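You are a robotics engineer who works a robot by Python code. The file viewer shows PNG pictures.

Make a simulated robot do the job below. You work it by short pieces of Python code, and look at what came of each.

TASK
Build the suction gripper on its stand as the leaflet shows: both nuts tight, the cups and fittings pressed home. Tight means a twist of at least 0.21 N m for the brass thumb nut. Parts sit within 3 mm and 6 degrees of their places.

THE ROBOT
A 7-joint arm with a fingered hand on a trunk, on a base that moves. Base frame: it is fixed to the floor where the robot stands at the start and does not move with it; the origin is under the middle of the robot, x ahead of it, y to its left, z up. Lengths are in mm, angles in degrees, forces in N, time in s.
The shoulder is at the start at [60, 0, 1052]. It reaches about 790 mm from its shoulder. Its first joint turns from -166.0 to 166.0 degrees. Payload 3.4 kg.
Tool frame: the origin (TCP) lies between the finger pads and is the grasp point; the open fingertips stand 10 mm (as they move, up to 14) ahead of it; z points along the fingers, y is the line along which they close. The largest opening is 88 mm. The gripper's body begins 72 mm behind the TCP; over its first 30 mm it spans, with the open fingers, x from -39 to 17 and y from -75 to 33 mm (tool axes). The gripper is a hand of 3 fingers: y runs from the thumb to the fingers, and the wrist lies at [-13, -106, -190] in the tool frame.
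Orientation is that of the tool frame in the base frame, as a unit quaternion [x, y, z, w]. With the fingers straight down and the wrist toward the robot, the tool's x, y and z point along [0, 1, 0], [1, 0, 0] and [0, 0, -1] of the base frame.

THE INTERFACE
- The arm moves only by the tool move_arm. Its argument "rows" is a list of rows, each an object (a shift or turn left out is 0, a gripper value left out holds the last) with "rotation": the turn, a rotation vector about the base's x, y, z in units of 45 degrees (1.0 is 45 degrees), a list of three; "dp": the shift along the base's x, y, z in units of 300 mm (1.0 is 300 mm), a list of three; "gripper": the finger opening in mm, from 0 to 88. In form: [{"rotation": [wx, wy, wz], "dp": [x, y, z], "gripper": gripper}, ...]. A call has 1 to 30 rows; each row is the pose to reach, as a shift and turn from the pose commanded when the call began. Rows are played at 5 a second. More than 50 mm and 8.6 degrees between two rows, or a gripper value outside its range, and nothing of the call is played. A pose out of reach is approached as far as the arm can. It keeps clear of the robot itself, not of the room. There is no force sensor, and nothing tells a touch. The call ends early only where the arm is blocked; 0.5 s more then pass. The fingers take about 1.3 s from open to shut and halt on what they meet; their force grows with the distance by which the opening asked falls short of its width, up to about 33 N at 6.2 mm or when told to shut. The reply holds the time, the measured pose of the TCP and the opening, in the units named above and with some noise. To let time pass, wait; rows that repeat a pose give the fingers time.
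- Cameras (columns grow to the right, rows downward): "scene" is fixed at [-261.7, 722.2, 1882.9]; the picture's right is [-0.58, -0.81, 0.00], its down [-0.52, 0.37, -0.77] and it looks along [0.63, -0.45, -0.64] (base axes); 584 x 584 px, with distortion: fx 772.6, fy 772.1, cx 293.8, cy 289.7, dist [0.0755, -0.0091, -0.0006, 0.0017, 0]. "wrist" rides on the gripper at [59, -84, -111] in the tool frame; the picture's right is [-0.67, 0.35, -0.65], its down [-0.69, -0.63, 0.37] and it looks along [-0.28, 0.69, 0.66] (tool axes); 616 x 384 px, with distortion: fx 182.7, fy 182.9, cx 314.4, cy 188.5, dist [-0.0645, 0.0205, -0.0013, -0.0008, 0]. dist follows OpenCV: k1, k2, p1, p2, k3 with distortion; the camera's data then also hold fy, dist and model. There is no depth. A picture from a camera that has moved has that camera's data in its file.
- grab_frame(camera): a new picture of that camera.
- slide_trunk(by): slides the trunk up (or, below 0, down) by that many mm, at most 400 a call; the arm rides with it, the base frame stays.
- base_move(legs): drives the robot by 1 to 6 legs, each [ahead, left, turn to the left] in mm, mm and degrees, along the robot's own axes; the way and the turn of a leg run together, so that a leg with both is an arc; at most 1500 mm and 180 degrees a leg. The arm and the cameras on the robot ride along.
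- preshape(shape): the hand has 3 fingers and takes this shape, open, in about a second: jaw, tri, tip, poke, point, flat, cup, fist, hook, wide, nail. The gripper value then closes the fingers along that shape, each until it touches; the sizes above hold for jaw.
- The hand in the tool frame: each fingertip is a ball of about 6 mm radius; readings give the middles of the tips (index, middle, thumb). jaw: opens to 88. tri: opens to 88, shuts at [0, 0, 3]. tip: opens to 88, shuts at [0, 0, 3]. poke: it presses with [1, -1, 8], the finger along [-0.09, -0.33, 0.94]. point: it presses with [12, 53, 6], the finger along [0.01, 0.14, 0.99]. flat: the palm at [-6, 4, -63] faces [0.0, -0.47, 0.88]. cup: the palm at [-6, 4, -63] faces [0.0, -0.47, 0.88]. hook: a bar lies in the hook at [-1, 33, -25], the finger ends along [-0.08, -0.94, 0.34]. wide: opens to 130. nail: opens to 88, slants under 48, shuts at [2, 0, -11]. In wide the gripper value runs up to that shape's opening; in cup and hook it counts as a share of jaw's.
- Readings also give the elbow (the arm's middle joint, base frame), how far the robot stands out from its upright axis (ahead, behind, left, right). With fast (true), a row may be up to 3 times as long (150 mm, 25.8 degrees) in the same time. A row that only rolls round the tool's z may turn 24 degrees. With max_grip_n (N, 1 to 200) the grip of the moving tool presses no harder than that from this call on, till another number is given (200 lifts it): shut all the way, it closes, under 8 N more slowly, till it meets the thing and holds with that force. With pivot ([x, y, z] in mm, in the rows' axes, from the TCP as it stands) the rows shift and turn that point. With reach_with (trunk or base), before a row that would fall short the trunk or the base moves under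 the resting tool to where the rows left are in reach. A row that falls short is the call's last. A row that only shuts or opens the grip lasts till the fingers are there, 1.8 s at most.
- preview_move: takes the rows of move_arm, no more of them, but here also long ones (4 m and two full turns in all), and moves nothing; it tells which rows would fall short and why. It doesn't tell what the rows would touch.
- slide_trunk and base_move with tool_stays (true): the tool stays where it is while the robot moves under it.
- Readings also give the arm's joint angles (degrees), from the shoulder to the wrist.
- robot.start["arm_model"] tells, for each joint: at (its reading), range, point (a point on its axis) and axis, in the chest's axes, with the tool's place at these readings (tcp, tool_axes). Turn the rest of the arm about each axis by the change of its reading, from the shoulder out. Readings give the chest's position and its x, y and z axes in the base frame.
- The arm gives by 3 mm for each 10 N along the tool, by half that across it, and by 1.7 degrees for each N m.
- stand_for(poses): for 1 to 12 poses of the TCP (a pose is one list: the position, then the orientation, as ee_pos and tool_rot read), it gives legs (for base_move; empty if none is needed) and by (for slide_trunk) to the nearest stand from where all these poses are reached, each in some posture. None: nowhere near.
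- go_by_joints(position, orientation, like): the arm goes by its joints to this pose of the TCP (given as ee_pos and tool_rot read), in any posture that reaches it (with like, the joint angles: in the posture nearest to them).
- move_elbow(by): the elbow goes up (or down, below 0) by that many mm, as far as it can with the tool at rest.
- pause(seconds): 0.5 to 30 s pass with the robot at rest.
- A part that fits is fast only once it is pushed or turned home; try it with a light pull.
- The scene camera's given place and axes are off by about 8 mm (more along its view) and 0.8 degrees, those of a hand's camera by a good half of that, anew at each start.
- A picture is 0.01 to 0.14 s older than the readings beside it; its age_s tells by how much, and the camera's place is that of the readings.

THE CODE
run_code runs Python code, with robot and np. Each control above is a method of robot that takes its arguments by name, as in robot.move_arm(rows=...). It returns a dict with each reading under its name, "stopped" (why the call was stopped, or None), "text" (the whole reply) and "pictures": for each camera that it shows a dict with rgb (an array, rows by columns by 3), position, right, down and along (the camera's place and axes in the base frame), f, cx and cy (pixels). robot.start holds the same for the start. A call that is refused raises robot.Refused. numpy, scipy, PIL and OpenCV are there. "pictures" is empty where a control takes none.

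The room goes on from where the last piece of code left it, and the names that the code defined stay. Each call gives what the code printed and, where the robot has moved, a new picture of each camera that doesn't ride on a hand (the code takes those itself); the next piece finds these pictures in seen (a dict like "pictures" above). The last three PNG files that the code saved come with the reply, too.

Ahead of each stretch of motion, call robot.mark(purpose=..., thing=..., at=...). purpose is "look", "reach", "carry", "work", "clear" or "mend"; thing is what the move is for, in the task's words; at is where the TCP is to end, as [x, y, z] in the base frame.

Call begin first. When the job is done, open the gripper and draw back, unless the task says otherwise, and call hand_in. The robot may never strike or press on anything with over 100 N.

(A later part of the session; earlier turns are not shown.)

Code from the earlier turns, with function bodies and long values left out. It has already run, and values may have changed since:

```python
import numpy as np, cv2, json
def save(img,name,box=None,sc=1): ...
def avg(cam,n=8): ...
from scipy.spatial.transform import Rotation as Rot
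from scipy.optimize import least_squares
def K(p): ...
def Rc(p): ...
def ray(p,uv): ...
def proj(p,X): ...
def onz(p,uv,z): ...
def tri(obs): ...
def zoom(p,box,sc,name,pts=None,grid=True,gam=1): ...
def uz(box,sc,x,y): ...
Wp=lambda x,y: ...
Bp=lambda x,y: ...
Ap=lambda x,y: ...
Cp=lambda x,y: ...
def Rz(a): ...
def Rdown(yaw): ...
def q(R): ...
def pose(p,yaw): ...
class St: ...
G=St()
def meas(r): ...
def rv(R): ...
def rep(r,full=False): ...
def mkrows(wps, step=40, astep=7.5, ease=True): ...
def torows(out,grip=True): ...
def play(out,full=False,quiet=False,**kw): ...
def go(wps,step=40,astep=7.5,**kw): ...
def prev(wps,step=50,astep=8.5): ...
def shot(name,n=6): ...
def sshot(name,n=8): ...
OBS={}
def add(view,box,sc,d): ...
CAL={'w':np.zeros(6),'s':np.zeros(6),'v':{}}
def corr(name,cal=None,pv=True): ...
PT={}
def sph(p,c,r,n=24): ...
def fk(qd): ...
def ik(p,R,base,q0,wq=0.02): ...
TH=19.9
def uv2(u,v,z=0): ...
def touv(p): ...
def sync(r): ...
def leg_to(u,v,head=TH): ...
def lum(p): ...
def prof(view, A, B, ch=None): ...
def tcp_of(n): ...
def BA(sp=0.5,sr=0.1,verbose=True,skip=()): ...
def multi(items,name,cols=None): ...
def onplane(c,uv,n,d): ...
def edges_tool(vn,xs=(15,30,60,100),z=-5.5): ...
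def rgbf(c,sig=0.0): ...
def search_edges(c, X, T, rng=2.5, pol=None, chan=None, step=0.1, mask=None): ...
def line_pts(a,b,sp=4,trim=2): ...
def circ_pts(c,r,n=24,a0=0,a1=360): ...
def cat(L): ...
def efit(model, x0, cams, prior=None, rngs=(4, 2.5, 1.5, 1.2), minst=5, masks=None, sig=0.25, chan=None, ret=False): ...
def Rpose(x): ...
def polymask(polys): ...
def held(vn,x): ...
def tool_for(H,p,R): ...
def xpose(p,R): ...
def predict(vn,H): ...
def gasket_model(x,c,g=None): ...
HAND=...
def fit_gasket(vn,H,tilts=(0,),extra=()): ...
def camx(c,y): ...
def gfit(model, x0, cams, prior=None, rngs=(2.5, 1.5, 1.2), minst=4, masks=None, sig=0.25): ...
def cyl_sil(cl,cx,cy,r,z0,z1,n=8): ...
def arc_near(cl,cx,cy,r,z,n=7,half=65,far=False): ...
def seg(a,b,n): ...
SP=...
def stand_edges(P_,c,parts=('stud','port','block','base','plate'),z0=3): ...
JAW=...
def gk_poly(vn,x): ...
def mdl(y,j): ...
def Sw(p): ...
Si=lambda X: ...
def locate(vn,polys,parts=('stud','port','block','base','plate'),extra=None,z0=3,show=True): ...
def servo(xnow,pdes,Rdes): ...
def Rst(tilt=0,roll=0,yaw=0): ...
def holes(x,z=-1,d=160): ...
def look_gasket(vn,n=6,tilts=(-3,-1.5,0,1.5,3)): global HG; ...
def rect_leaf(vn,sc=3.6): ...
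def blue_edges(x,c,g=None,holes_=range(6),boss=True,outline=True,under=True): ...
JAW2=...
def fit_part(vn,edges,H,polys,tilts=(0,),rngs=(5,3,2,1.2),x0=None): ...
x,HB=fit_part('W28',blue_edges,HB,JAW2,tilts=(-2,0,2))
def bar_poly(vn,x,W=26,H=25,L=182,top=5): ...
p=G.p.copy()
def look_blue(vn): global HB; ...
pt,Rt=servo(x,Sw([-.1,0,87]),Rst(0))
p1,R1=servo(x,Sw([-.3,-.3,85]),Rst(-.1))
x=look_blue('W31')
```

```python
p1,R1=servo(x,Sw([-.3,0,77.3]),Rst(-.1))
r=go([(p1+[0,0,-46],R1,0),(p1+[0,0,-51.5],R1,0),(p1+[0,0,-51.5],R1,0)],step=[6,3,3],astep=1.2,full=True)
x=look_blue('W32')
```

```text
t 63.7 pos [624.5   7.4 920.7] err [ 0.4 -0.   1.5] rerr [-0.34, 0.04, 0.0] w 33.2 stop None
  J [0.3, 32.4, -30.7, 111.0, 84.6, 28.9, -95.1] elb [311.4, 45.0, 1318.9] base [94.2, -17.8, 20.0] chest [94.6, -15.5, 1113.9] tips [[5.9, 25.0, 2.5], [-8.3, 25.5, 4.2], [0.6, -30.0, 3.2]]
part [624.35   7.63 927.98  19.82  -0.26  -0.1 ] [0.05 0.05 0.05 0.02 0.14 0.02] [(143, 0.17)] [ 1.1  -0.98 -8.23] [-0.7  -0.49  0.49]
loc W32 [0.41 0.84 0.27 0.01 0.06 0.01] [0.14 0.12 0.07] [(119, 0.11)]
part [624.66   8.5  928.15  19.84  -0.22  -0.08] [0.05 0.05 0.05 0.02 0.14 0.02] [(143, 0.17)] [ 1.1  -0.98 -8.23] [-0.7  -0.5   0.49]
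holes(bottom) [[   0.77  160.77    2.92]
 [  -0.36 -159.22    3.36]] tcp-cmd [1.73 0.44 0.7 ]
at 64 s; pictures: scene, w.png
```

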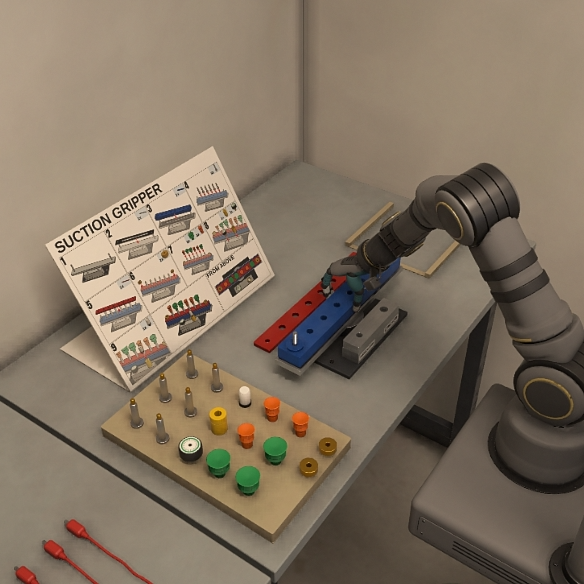

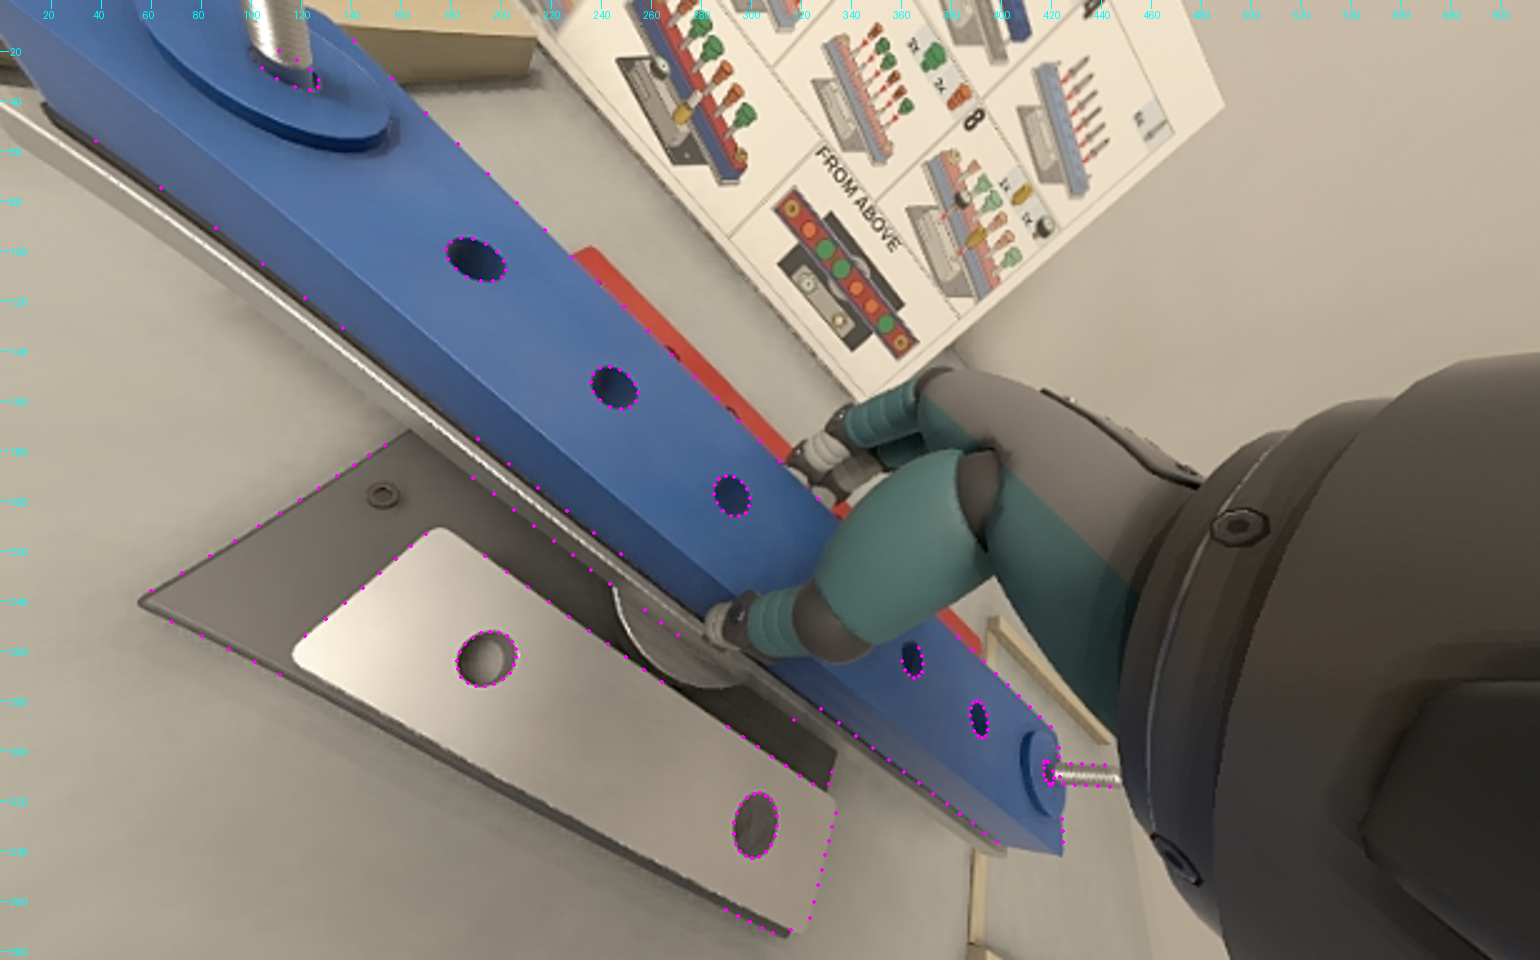

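```python
robot.mark(purpose='clear',thing='blue manifold bar',at=(G.p+[0,0,50]).tolist())
p=G.p.copy()
r=play([(p,G.R,64),(p,G.R,64)],full=True)
r=go([(p+[0,0,10],None,64),(p+[0,3,50],Rdown(TH),60)],step=[10,20])
W33=shot('W33')
robot.mark(purpose='reach',thing='stem 1',at=uv2(674,76.5,915).tolist())
r=go([(uv2(625,-130,1000),Rdown(TH),45),(uv2(665,40,1000),Rdown(TH),34),(uv2(674,76.5,975),Rdown(TH),34),(uv2(674,76.5,965),Rdown(TH),34)],step=[35,40,22,10],full=True)
W34=shot('W34'); S34=sshot('S34')
zoom(W33,(0,0,616,384),2.5,'w.png',gam=.8); zoom(W34,(0,0,616,384),2.5,'w2.png',gam=.8)
```

```text
t 65.6 pos [625.    9.  918.6] err [ 0.9  1.6 -0.6] rerr [0.02, 0.34, 0.0] w 64.5 stop None
  J [0.5, 32.9, -30.6, 110.5, 84.4, 29.3, -94.7] elb [312.1, 47.0, 1316.7] base [94.2, -17.8, 20.0] chest [94.7, -14.9, 1112.8] tips [[4.9, 38.2, 3.6], [-9.1, 38.5, 3.9], [-0.3, -39.0, 1.6]]
t 67.0 pos [623.3  12.2 968.7] err [-0.8  1.8 -0.5] rerr [-0.28, 0.2, 0.05] w 59.5 stop None
t 70.0 pos [608.6 303.8 963.3] err [ 0.9  2.5 -1.7] rerr [-0.38, 0.26, 0.05] w 33.6 stop None
  J [-50.2, 43.4, -48.1, 93.4, 49.0, 24.0, -18.9] elb [240.8, 182.9, 1287.3] base [94.2, -17.8, 20.0] chest [94.6, -12.8, 1113.3] tips [[4.9, 22.9, 4.7], [-9.3, 22.9, 3.2], [-0.8, -23.9, 3.0]]
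at 70 s; pictures: scene, w.png, w2.png
```

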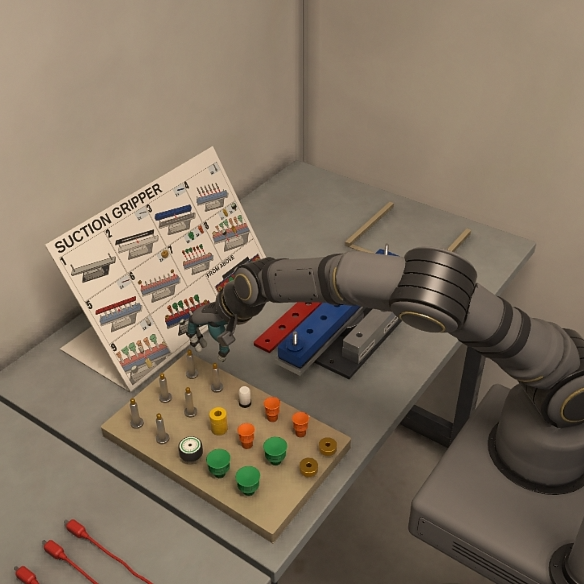

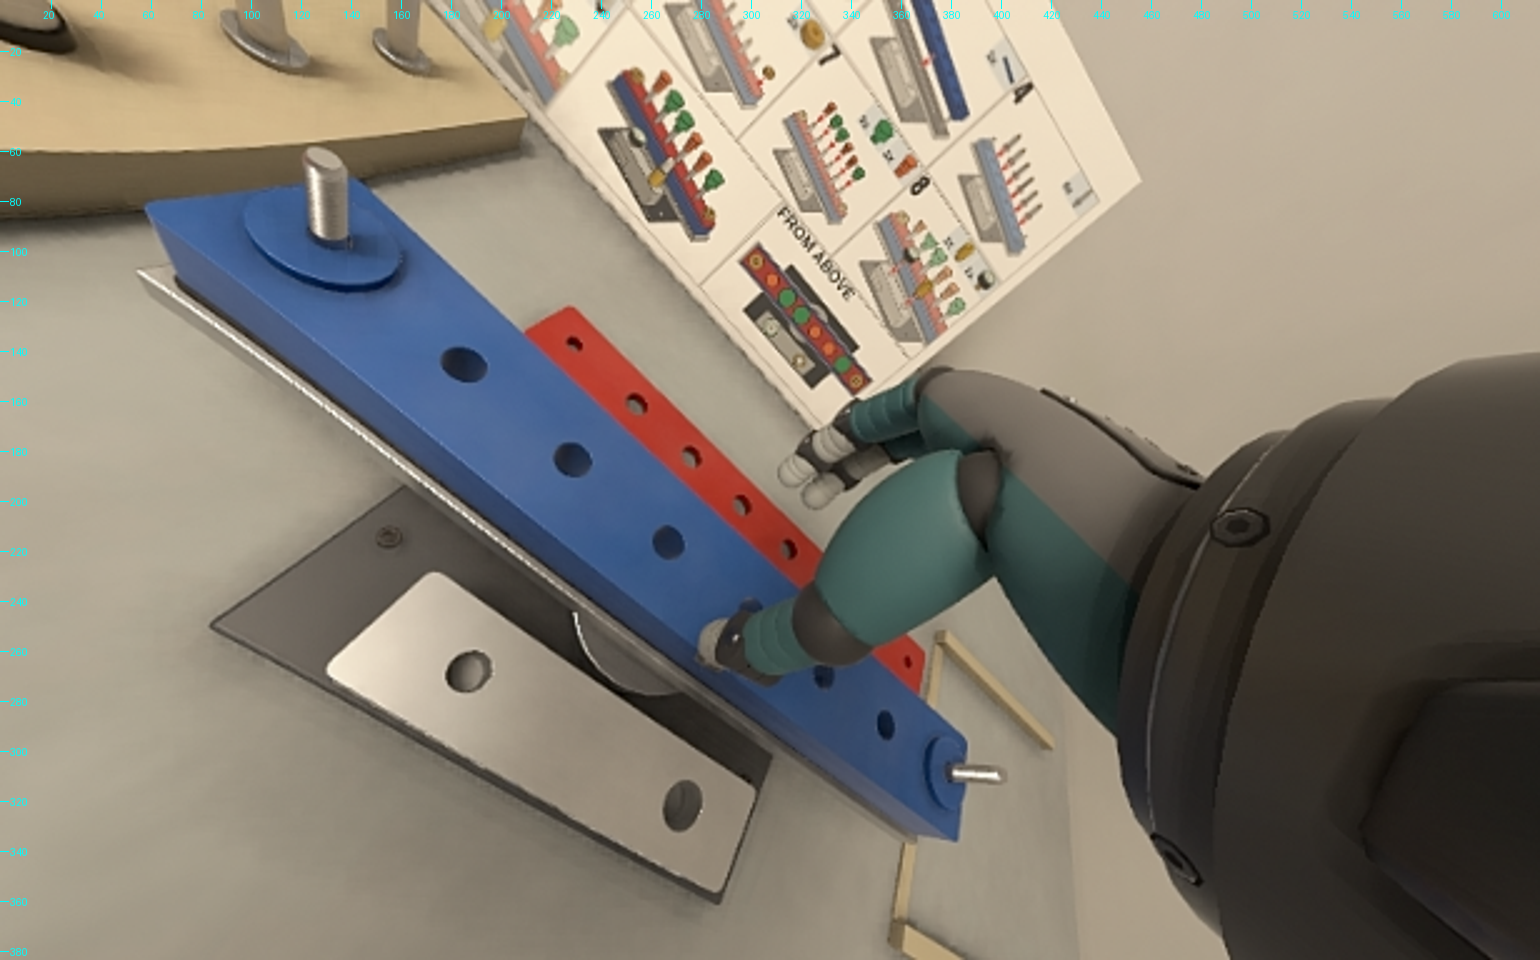

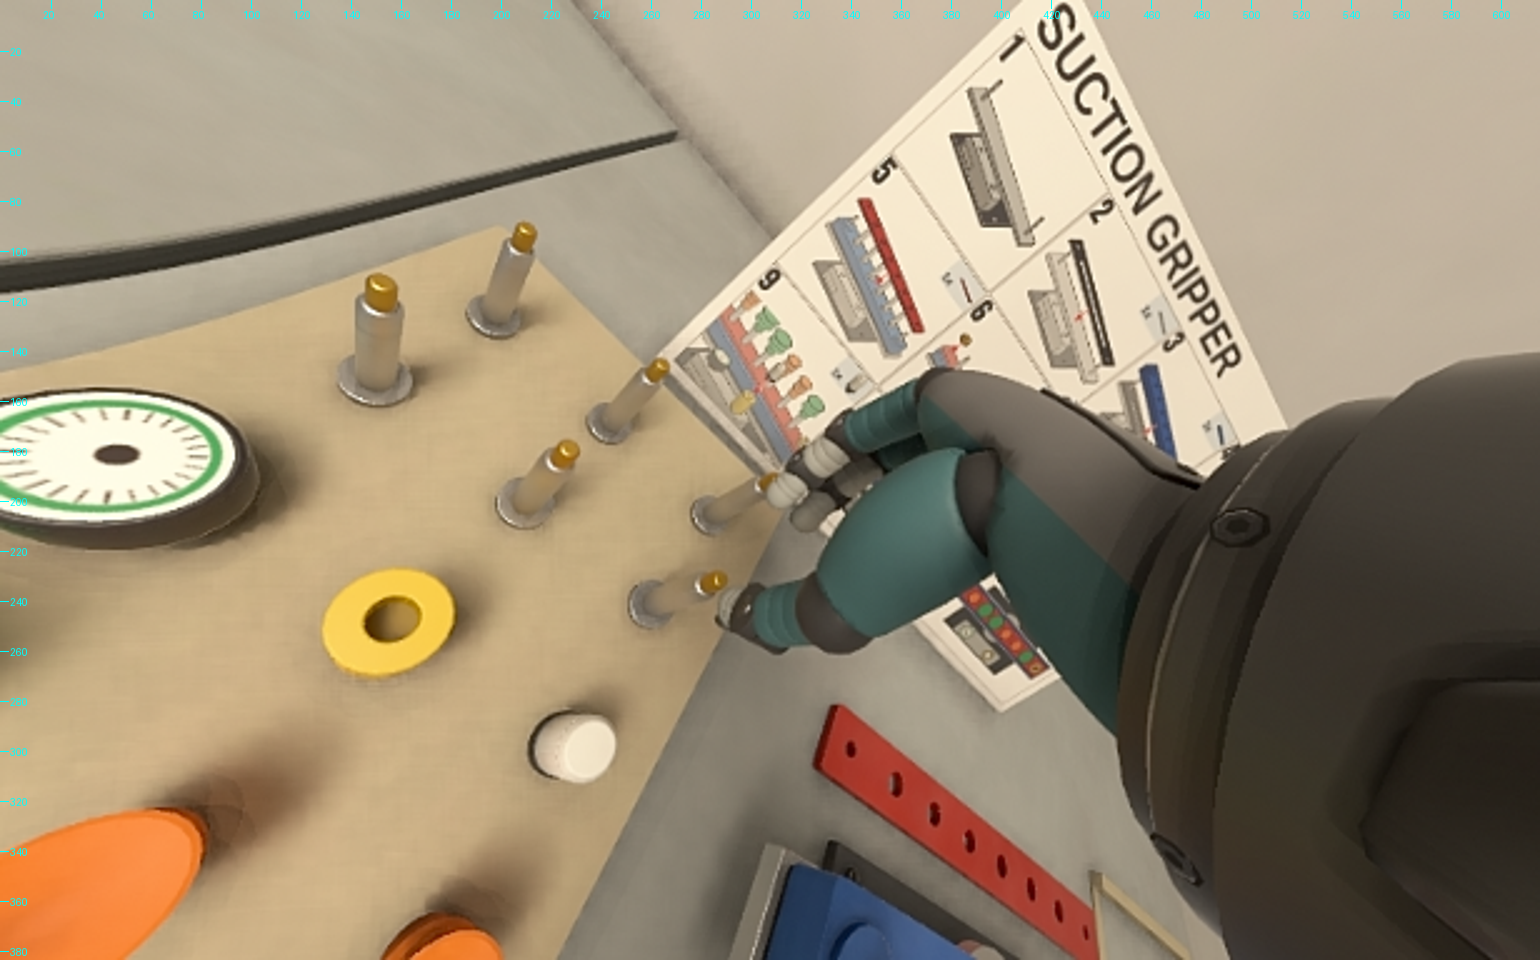

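```python
zoom(W34,(120,80,320,260),8,'w.png',gam=.8); zoom(W34,(0,150,260,384),6,'w2.png',gam=.8); zoom(W34,(280,260,480,384),7,'a.png',gam=.8)
```

```text
at 70 s; pictures: w.png, w2.png, a.png
```

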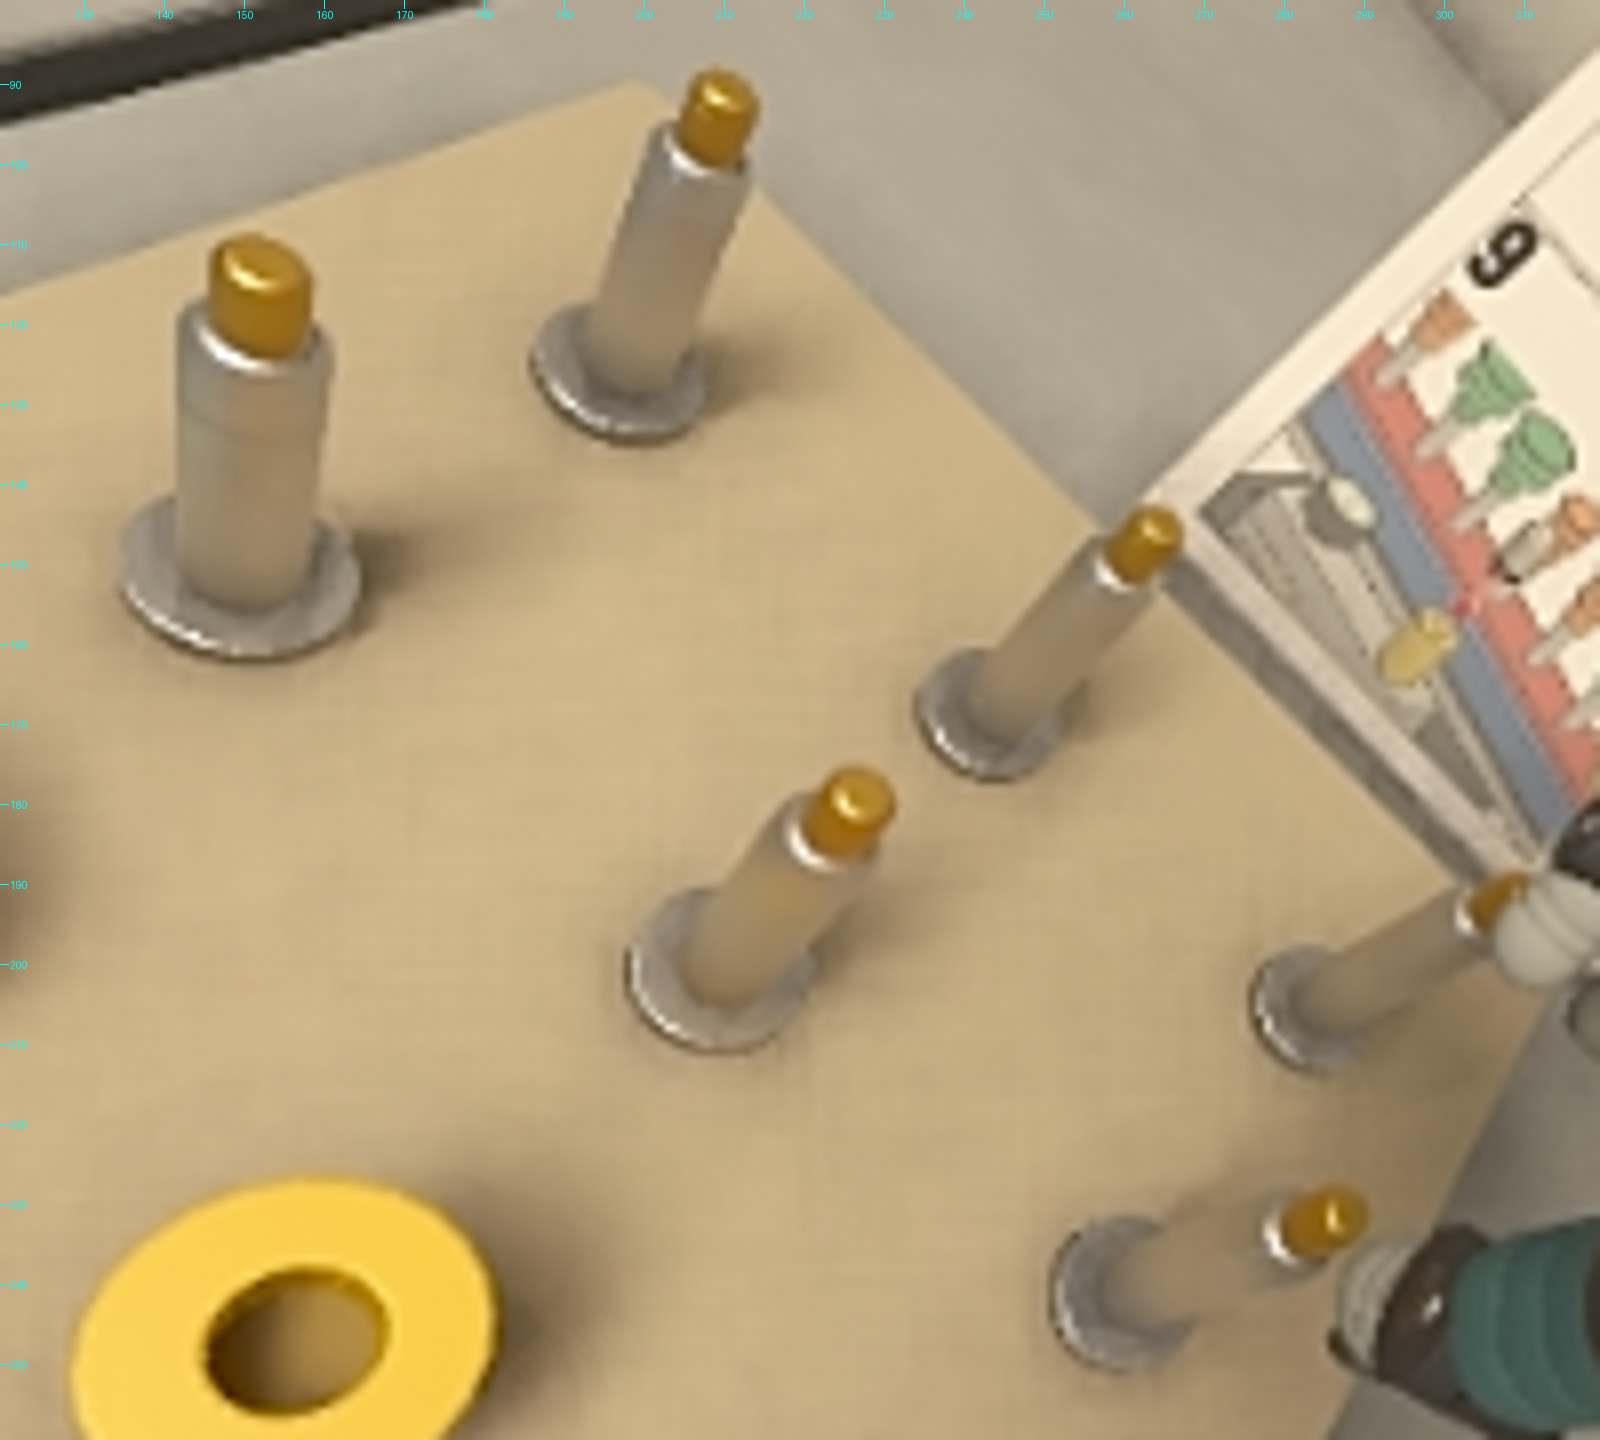

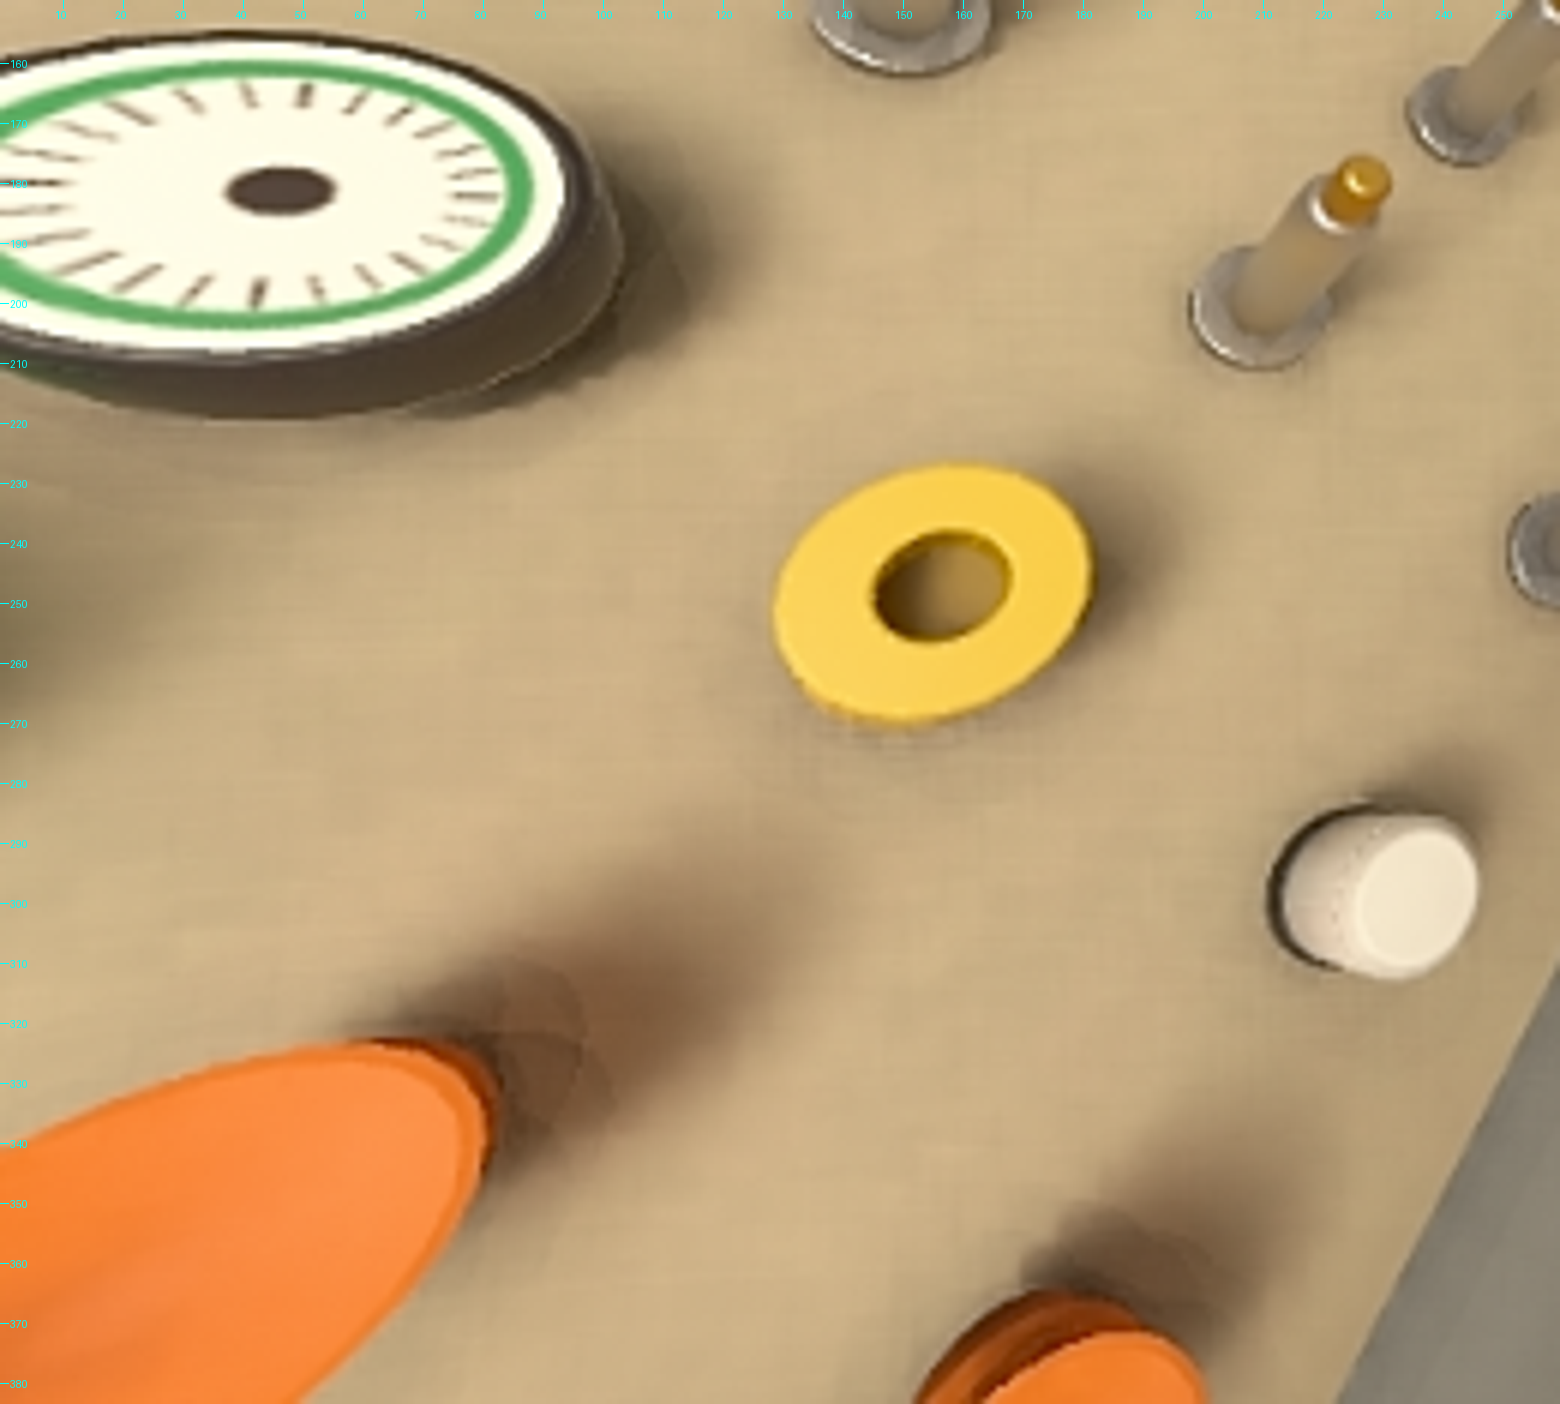

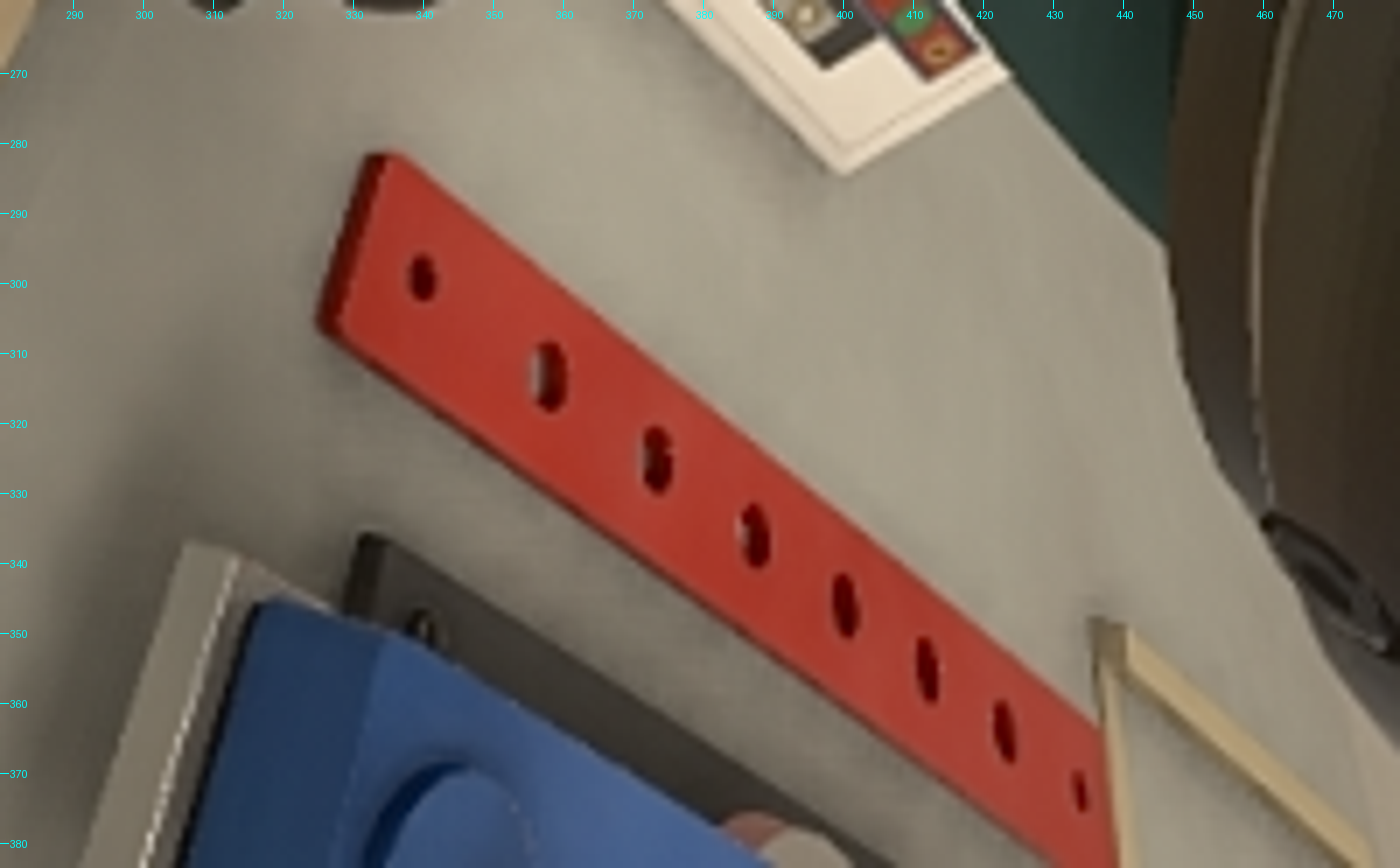

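```python
def Rtilt(a,b): return Rot.from_rotvec(np.radians([a,b,0])).as_matrix()
def rev_edges(prims,o,c,R=None):
    R=np.eye(3) if R is None else R; o=np.array(o,float); cl=R.T@(c['position']-o); E=[]; a=np.degrees(np.arctan2(cl[1],cl[0]))
    for pr in prims:
        k=pr[0]
        if k=='cyl': E.append(cyl_sil(cl,0,0,pr[1],pr[2],pr[3],pr[4]))
        elif k=='circ': E.append(circ_pts([0,0,pr[2]],pr[1],pr[3]))
        elif k=='near': E.append(circ_pts([0,0,pr[2]],pr[1],pr[4],a-pr[3],a+pr[3]))
        elif k=='far': E.append(circ_pts([0,0,pr[2]],pr[1],pr[4],a+180-pr[3],a+180+pr[3]))
        elif k=='side':
            E.append(circ_pts([0,0,pr[2]],pr[1],pr[5],a+pr[3],a+pr[4]));E.append(circ_pts([0,0,pr[2]],pr[1],pr[5],a-pr[4],a-pr[3]))
    X,T=cat(E); return X@R.T+o,T@R.T
ST=dict(fr=10.8,ft=3.5,br=6.0,bh=51,tr=3.9,th=60.5)
def stem_prims(g=None): 
    g=g or ST; return [('near',g['fr'],0.4,75,11),('side',g['fr'],g['ft']-.4,100,130,3),('cyl',g['br'],22,46,5),('cyl',g['tr'],55,58.5,2),('far',g['tr']-.5,g['th']-.3,50,5),('near',g['tr'],g['bh'],50,5)]
RD=dict(L=356,W=40,H=6,hr=6.8,sr=4.5)
def red_edges(x,c,g=None,holes_=range(6),ends=True):
    g=g or RD; R=Rpose(x); o=np.array(x[:3]); cl=R.T@(c['position']-o); L,W,H=g['L']/2,g['W']/2,g['H']; E=[]
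    for sx in(-1,1):
        vis=cl[0]*sx>20; E.append(seg([sx*W,-170,-H if vis else 0],[sx*W,170,-H if vis else 0],36))
    for sy in(-1,1):
        vis=cl[1]*sy>178; E.append(seg([-15,sy*L,-H if vis else 0],[15,sy*L,-H if vis else 0],8))
    for i in holes_: E.append(arc_near(cl,0,112.5-45*i,g['hr'],0,8,85))
    if ends:
        for sy in(160,-160): E.append(arc_near(cl,0,sy,g['sr'],0,6,85))
    X,T=cat(E); return X@R.T+o,T@R.T
add('W34',(120,80),8,dict(s1=(722,92),s2=(261,262),s3=(1159,528),s4=(860,797),s6=(1343,1216),trBL=(640,80)))
add('W34',(0,150),6,dict(gauge=(283,191),yel=(943,586),wh=(1415,891)))
add('W34',(280,260),7,dict(r0=(422,278),r1=(546,376),r2=(655,460),r3=(753,536),r4=(843,605),r5=(927,670),r6=(1004,732),r7=(1080,792),leafBR=(843,178)))
keepv={k:v.copy() for k,v in CAL['v'].items()}; keepc=(CAL['w'].copy(),CAL['s'].copy())
# first guess for W34 from points
c0=corr('W34',pv=False); ks_=[k for k in OBS if 'W34' in OBS[k]]
o=least_squares(lambda y:np.concatenate([((proj(camx(c0,y),[PT[k] for k in ks_])-[OBS[k]['W34'] for k in ks_])/.5).ravel(),y/[1.5,1.5,1.5,.1,.1,.1]]),np.zeros(6),loss='soft_l1'); CAL['v']['W34']=o.x
with np.printoptions(precision=2): print(o.x)
c=corr('W34')
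for k in 's1 s2 s3 s4 s6 gauge yel wh'.split(): print(k,tri([(corr(v),uv) for v,uv in OBS[k].items()])[0],end=' ')
rc_=(PT['r0']+PT['r7'])/2; XR=np.array([*rc_,19.5,0,0])
pts=[rev_edges(stem_prims(),[*PT[k][:2],873],c)[0] for k in 's1 s2 s3 s4 s5 s6'.split()]+[red_edges(XR,c)[0]]
zoom(c,(120,80,450,384),5,'w.png',proj(c,np.vstack(pts)),gam=.8)
```

```text
[ 1.58  0.44  0.79 -0.04 -0.    0.01]
s1 [614.4 452.7 931. ] s2 [559.6 432.5 931.6] s3 [637.7 385.8 932.4] s4 [583.9 366.6 931.5] s6 [608.3 300.8 931. ] gauge [500.9 410.4 901.8] yel [524.9 344.6 911.1] wh [548.9 278.9 906.1]
at 70 s; pictures: w.png
```

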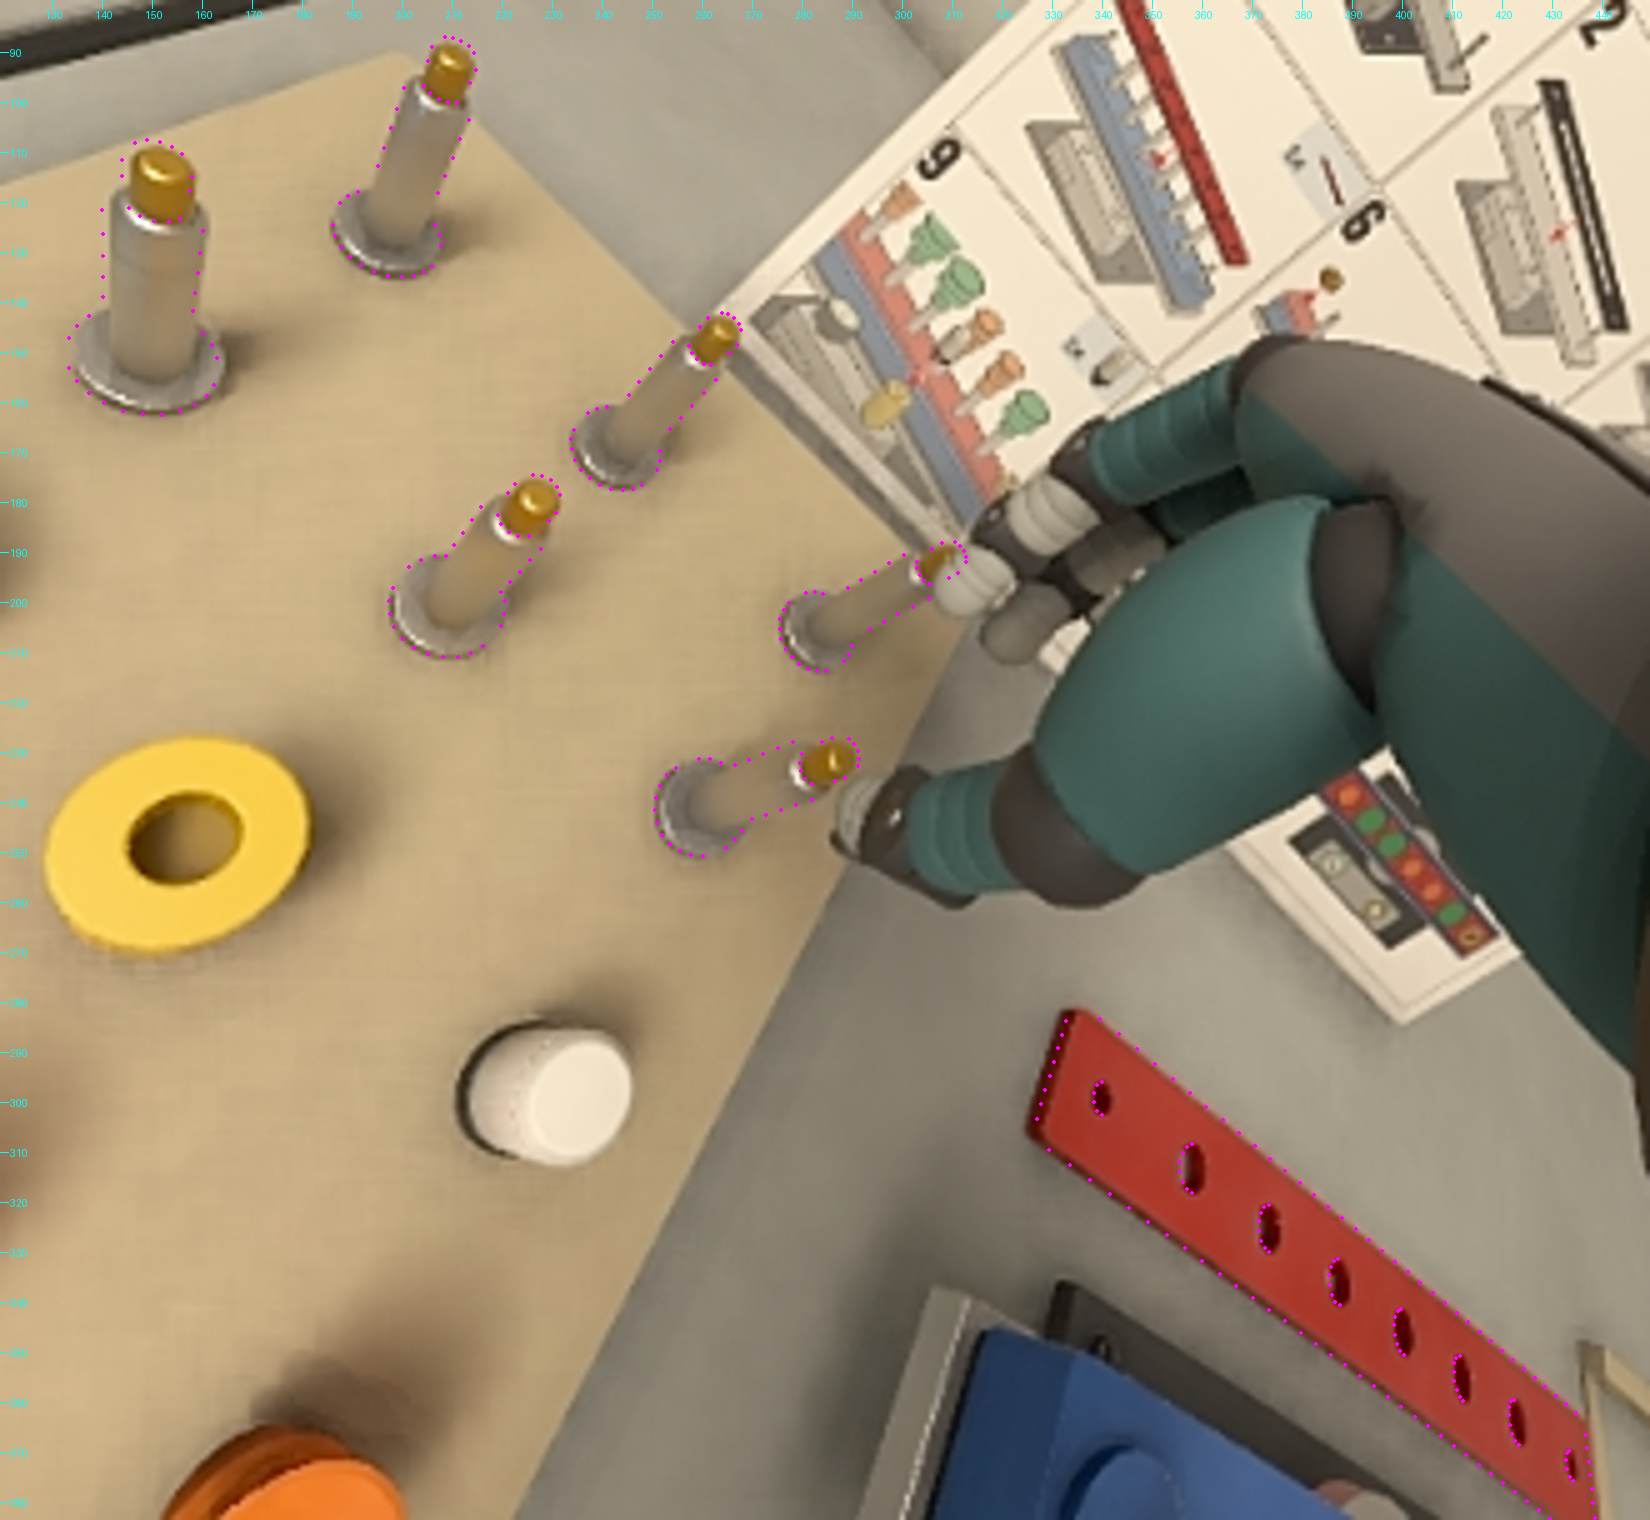

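```python
SN='s1 s2 s3 s4 s5 s6'.split()
vs=['W34','W1','W2','W21','W3','S3']; cams=[corr(v) for v in vs]
JAW3=[[(284,232),(305,228),(318,220),(314,205),(304,196),(313,178),(345,155),(380,140),(616,130),(616,384),(490,384),(462,345),(443,295),(415,265),(397,238),(345,265),(310,265),(284,252)]]
ms=[polymask(JAW3),polymask(JAW),polymask(JAW),polymask(HAND+[[(60,70),(240,130),(420,270),(420,384),(60,384)]]),polymask(JAW),None]
sk=['fr','ft','br','bh','tr','th']; rk=['L','W','H','hr','sr']
y0=np.array([c_ for k in SN for c_ in PT[k][:2]]+[873]+[ST[k] for k in sk]+list(XR[:4])+[358,40,6,6.8,4.5]+[500.9,410.4,901.8,17.7,524.9,344.6,911.1,14.5,5.7]+[0]*6*len(vs),float)
n0=len(y0)-6*len(vs)
def mdl(y,j):
    c=camx(cams[j],y[n0+6*j:n0+6*j+6]); g=dict(zip(sk,y[13:19])); E=[]
    if vs[j]!='W3':
        E+=[rev_edges(stem_prims(g),[y[2*i],y[2*i+1],y[12]],c) for i in range(6)]
        E.append(rev_edges([('circ',y[31],0,24)],y[28:31],c)); E.append(rev_edges([('far',y[35],0,70,10),('circ',y[36],0,12)],y[32:35],c))
    E.append(red_edges(list(y[19:23])+[0,0],c,dict(zip(rk,y[23:28]))))
    return (c,)+cat(E)
sg=np.array([3]*n0+[1.5,1.5,1.5,.1,.1,.1]+[.25,.25,.25,.03,.03,.03]*(len(vs)-1))
y,sd,info=gfit(mdl,y0,cams,prior=lambda y:(y-y0)/sg,masks=ms,rngs=(2,1.2))
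with np.printoptions(precision=2):
    print(info); print(y[:12].reshape(-1,2),y[12],sd[12]); print(dict(zip(sk,y[13:19].round(2))),y[19:28],y[28:n0]); print(y[n0:].reshape(-1,6))
    print(np.array([touv(np.array([y[2*i],y[2*i+1],0])) for i in range(6)]))
ST.update(dict(zip(sk,y[13:19]))); RD.update(dict(zip(rk,y[23:28]))); XR=np.array(list(y[19:23])+[0,0]); ZT=y[12]
STEM={k:np.array([y[2*i],y[2*i+1],ZT]) for i,k in enumerate(SN)}; GA=y[28:32].copy(); YE=y[32:37].copy()
CAL['v']['W34']=CAL['v']['W34']+y[n0:n0+6]
print('tcp-cmd',tcp_of('W34')[0]-G.p,rv(tcp_of('W34')[1]@G.R.T))
locate('W33',JAW2,z0=36)
XBS,_=fit_part('W33',lambda x,c:blue_edges(x,c,boss=False,under=False),HB,JAW2,x0=[624.7,8.2,928,20,0,0],rngs=(2,1.2)); print(holes(XBS,0))
```

```text
[(386, 0.09), (317, 0.13), (290, 0.1), (109, 0.13), (147, 0.1), (417, 0.1)]
[[615.12 452.55]
 [560.39 432.39]
 [639.28 386.56]
 [584.65 366.43]
 [663.37 320.61]
 [608.64 300.52]] 872.1162881743229 0.22296525480679077
{'fr': np.float64(11.0), 'ft': np.float64(4.53), 'br': np.float64(5.93), 'bh': np.float64(50.87), 'tr': np.float64(3.71), 'th': np.float64(60.16)} [728.59   0.32 857.28  19.58 359.74  39.4    8.23   6.81   4.44] [500.96 410.79 900.51  16.69 525.09 344.65 910.49  13.75   6.14]
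[[ 0.4  -0.28  0.13  0.1   0.03 -0.  ]
 [-0.1   0.1  -0.21 -0.    0.03  0.  ]
 [ 0.02  0.1   0.09  0.04  0.01  0.02]
 [-0.03 -0.15  0.05 -0.01  0.01  0.01]
 [ 0.    0.02  0.14  0.03  0.   -0.03]
 [ 0.06 -0.06 -0.04  0.01  0.    0.  ]]
[[732.43 216.15   0.  ]
 [674.11 215.83   0.  ]
 [732.69 145.88   0.  ]
 [674.46 145.54   0.  ]
 [732.89  75.67   0.  ]
 [674.58  75.41   0.  ]]
tcp-cmd [ 2.2  2.5 -1.3] [-0.3  0.2  0.1]
loc W33 [ 0.83 -0.35 -0.74 -0.03 -0.06 -0.08] [0.13 0.18 0.11] [(141, 0.08)]
part [624.49   8.36 928.5   19.87  -0.23  -0.03] [0.06 0.06 0.07 0.04 0.2  0.03] [(103, 0.1)] [-2.83 -0.07 39.69] [ 0.08 -0.28 -0.08]
[[   0.4  160.7   27.4]
 [  -0.6 -159.3   27.6]]
at 70 s; pictures: none, as the robot has not moved
```

```python
TRAY={k:('stem',STEM[k]) for k in SN}
def tray_edges(c,skip=()):
    E=[rev_edges(stem_prims(),p_,c) for k,(t,p_) in TRAY.items() if t=='stem' and k not in skip]
    if 'gauge' not in skip and GA is not None: E.append(rev_edges([('circ',GA[3],0,24)],GA[:3],c))
    if 'yel' not in skip and YE is not None: E.append(rev_edges([('far',YE[3],0,70,10),('circ',YE[4],0,12)],YE[:3],c))
    if XR is not None: E.append(red_edges(XR,c))
    return cat(E)
def locate2(vn,fn,polys,show=True,rngs=(4,2.5,1.2),y0=(1.2,-.3,.2)):
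    c0=corr(vn,pv=False)
    y,sd,info=gfit(lambda y,j:(camx(c0,y),)+fn(camx(c0,y)),np.array(list(y0)+[0,0,0.]),[c0],prior=lambda y:(y-np.array(list(y0)+[0,0,0.]))/np.array([1.2,1.2,1.2,.1,.1,.1]),masks=[polymask(polys)],rngs=rngs)
    CAL['v'][vn]=y
    if show:
        with np.printoptions(precision=2): print('loc',vn,y,sd[:3],info,'tcp-cmd',tcp_of(vn)[0]-G.p,rv(tcp_of(vn)[1]@G.R.T))
    return y
def intool(vn,X):
    tp,tR=tcp_of(vn); return (np.array(X)-tp)@tR
RT=Rdown(TH)
k='s6'; pg=STEM[k]+[0,0,42]-RT@[-1.5,1,0]
pc=pg-np.array([1.8,1.8,-1])
r=go([(pc+[0,0,22],RT,32),(pc,RT,30),(pc,RT,30)],step=[14,11,5],full=True)
shot('W35'); locate2('W35',tray_edges,JAW3); print(intool('W35',STEM[k]+[0,0,38]))
c=corr('W35'); zoom(c,(200,150,360,290),9,'w.png',proj(c,tray_edges(c)[0][gfit.ok[0]]),gam=.8)
```

```text
t 71.4 pos [606.8 301.8 914.4] err [ 1.4  2.  -0.7] rerr [-0.35, 0.1, 0.05] w 30.1 stop None
  J [-44.3, 46.2, -39.1, 94.9, 53.4, 16.2, -24.3] elb [260.9, 179.5, 1276.1] base [94.2, -17.8, 20.0] chest [94.7, -12.7, 1113.3] tips [[5.4, 20.6, 3.3], [-8.9, 21.2, 3.2], [-0.5, -22.8, 3.1]]
loc W35 [ 0.58 -0.44 -0.55 -0.1   0.01  0.02] [0.08 0.05 0.08] [(349, 0.1)] tcp-cmd [ 2.64  1.92 -1.86] [-0.3   0.12  0.08]
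[-1.3  0.2  3.1]
at 71 s; pictures: scene, w.png
```

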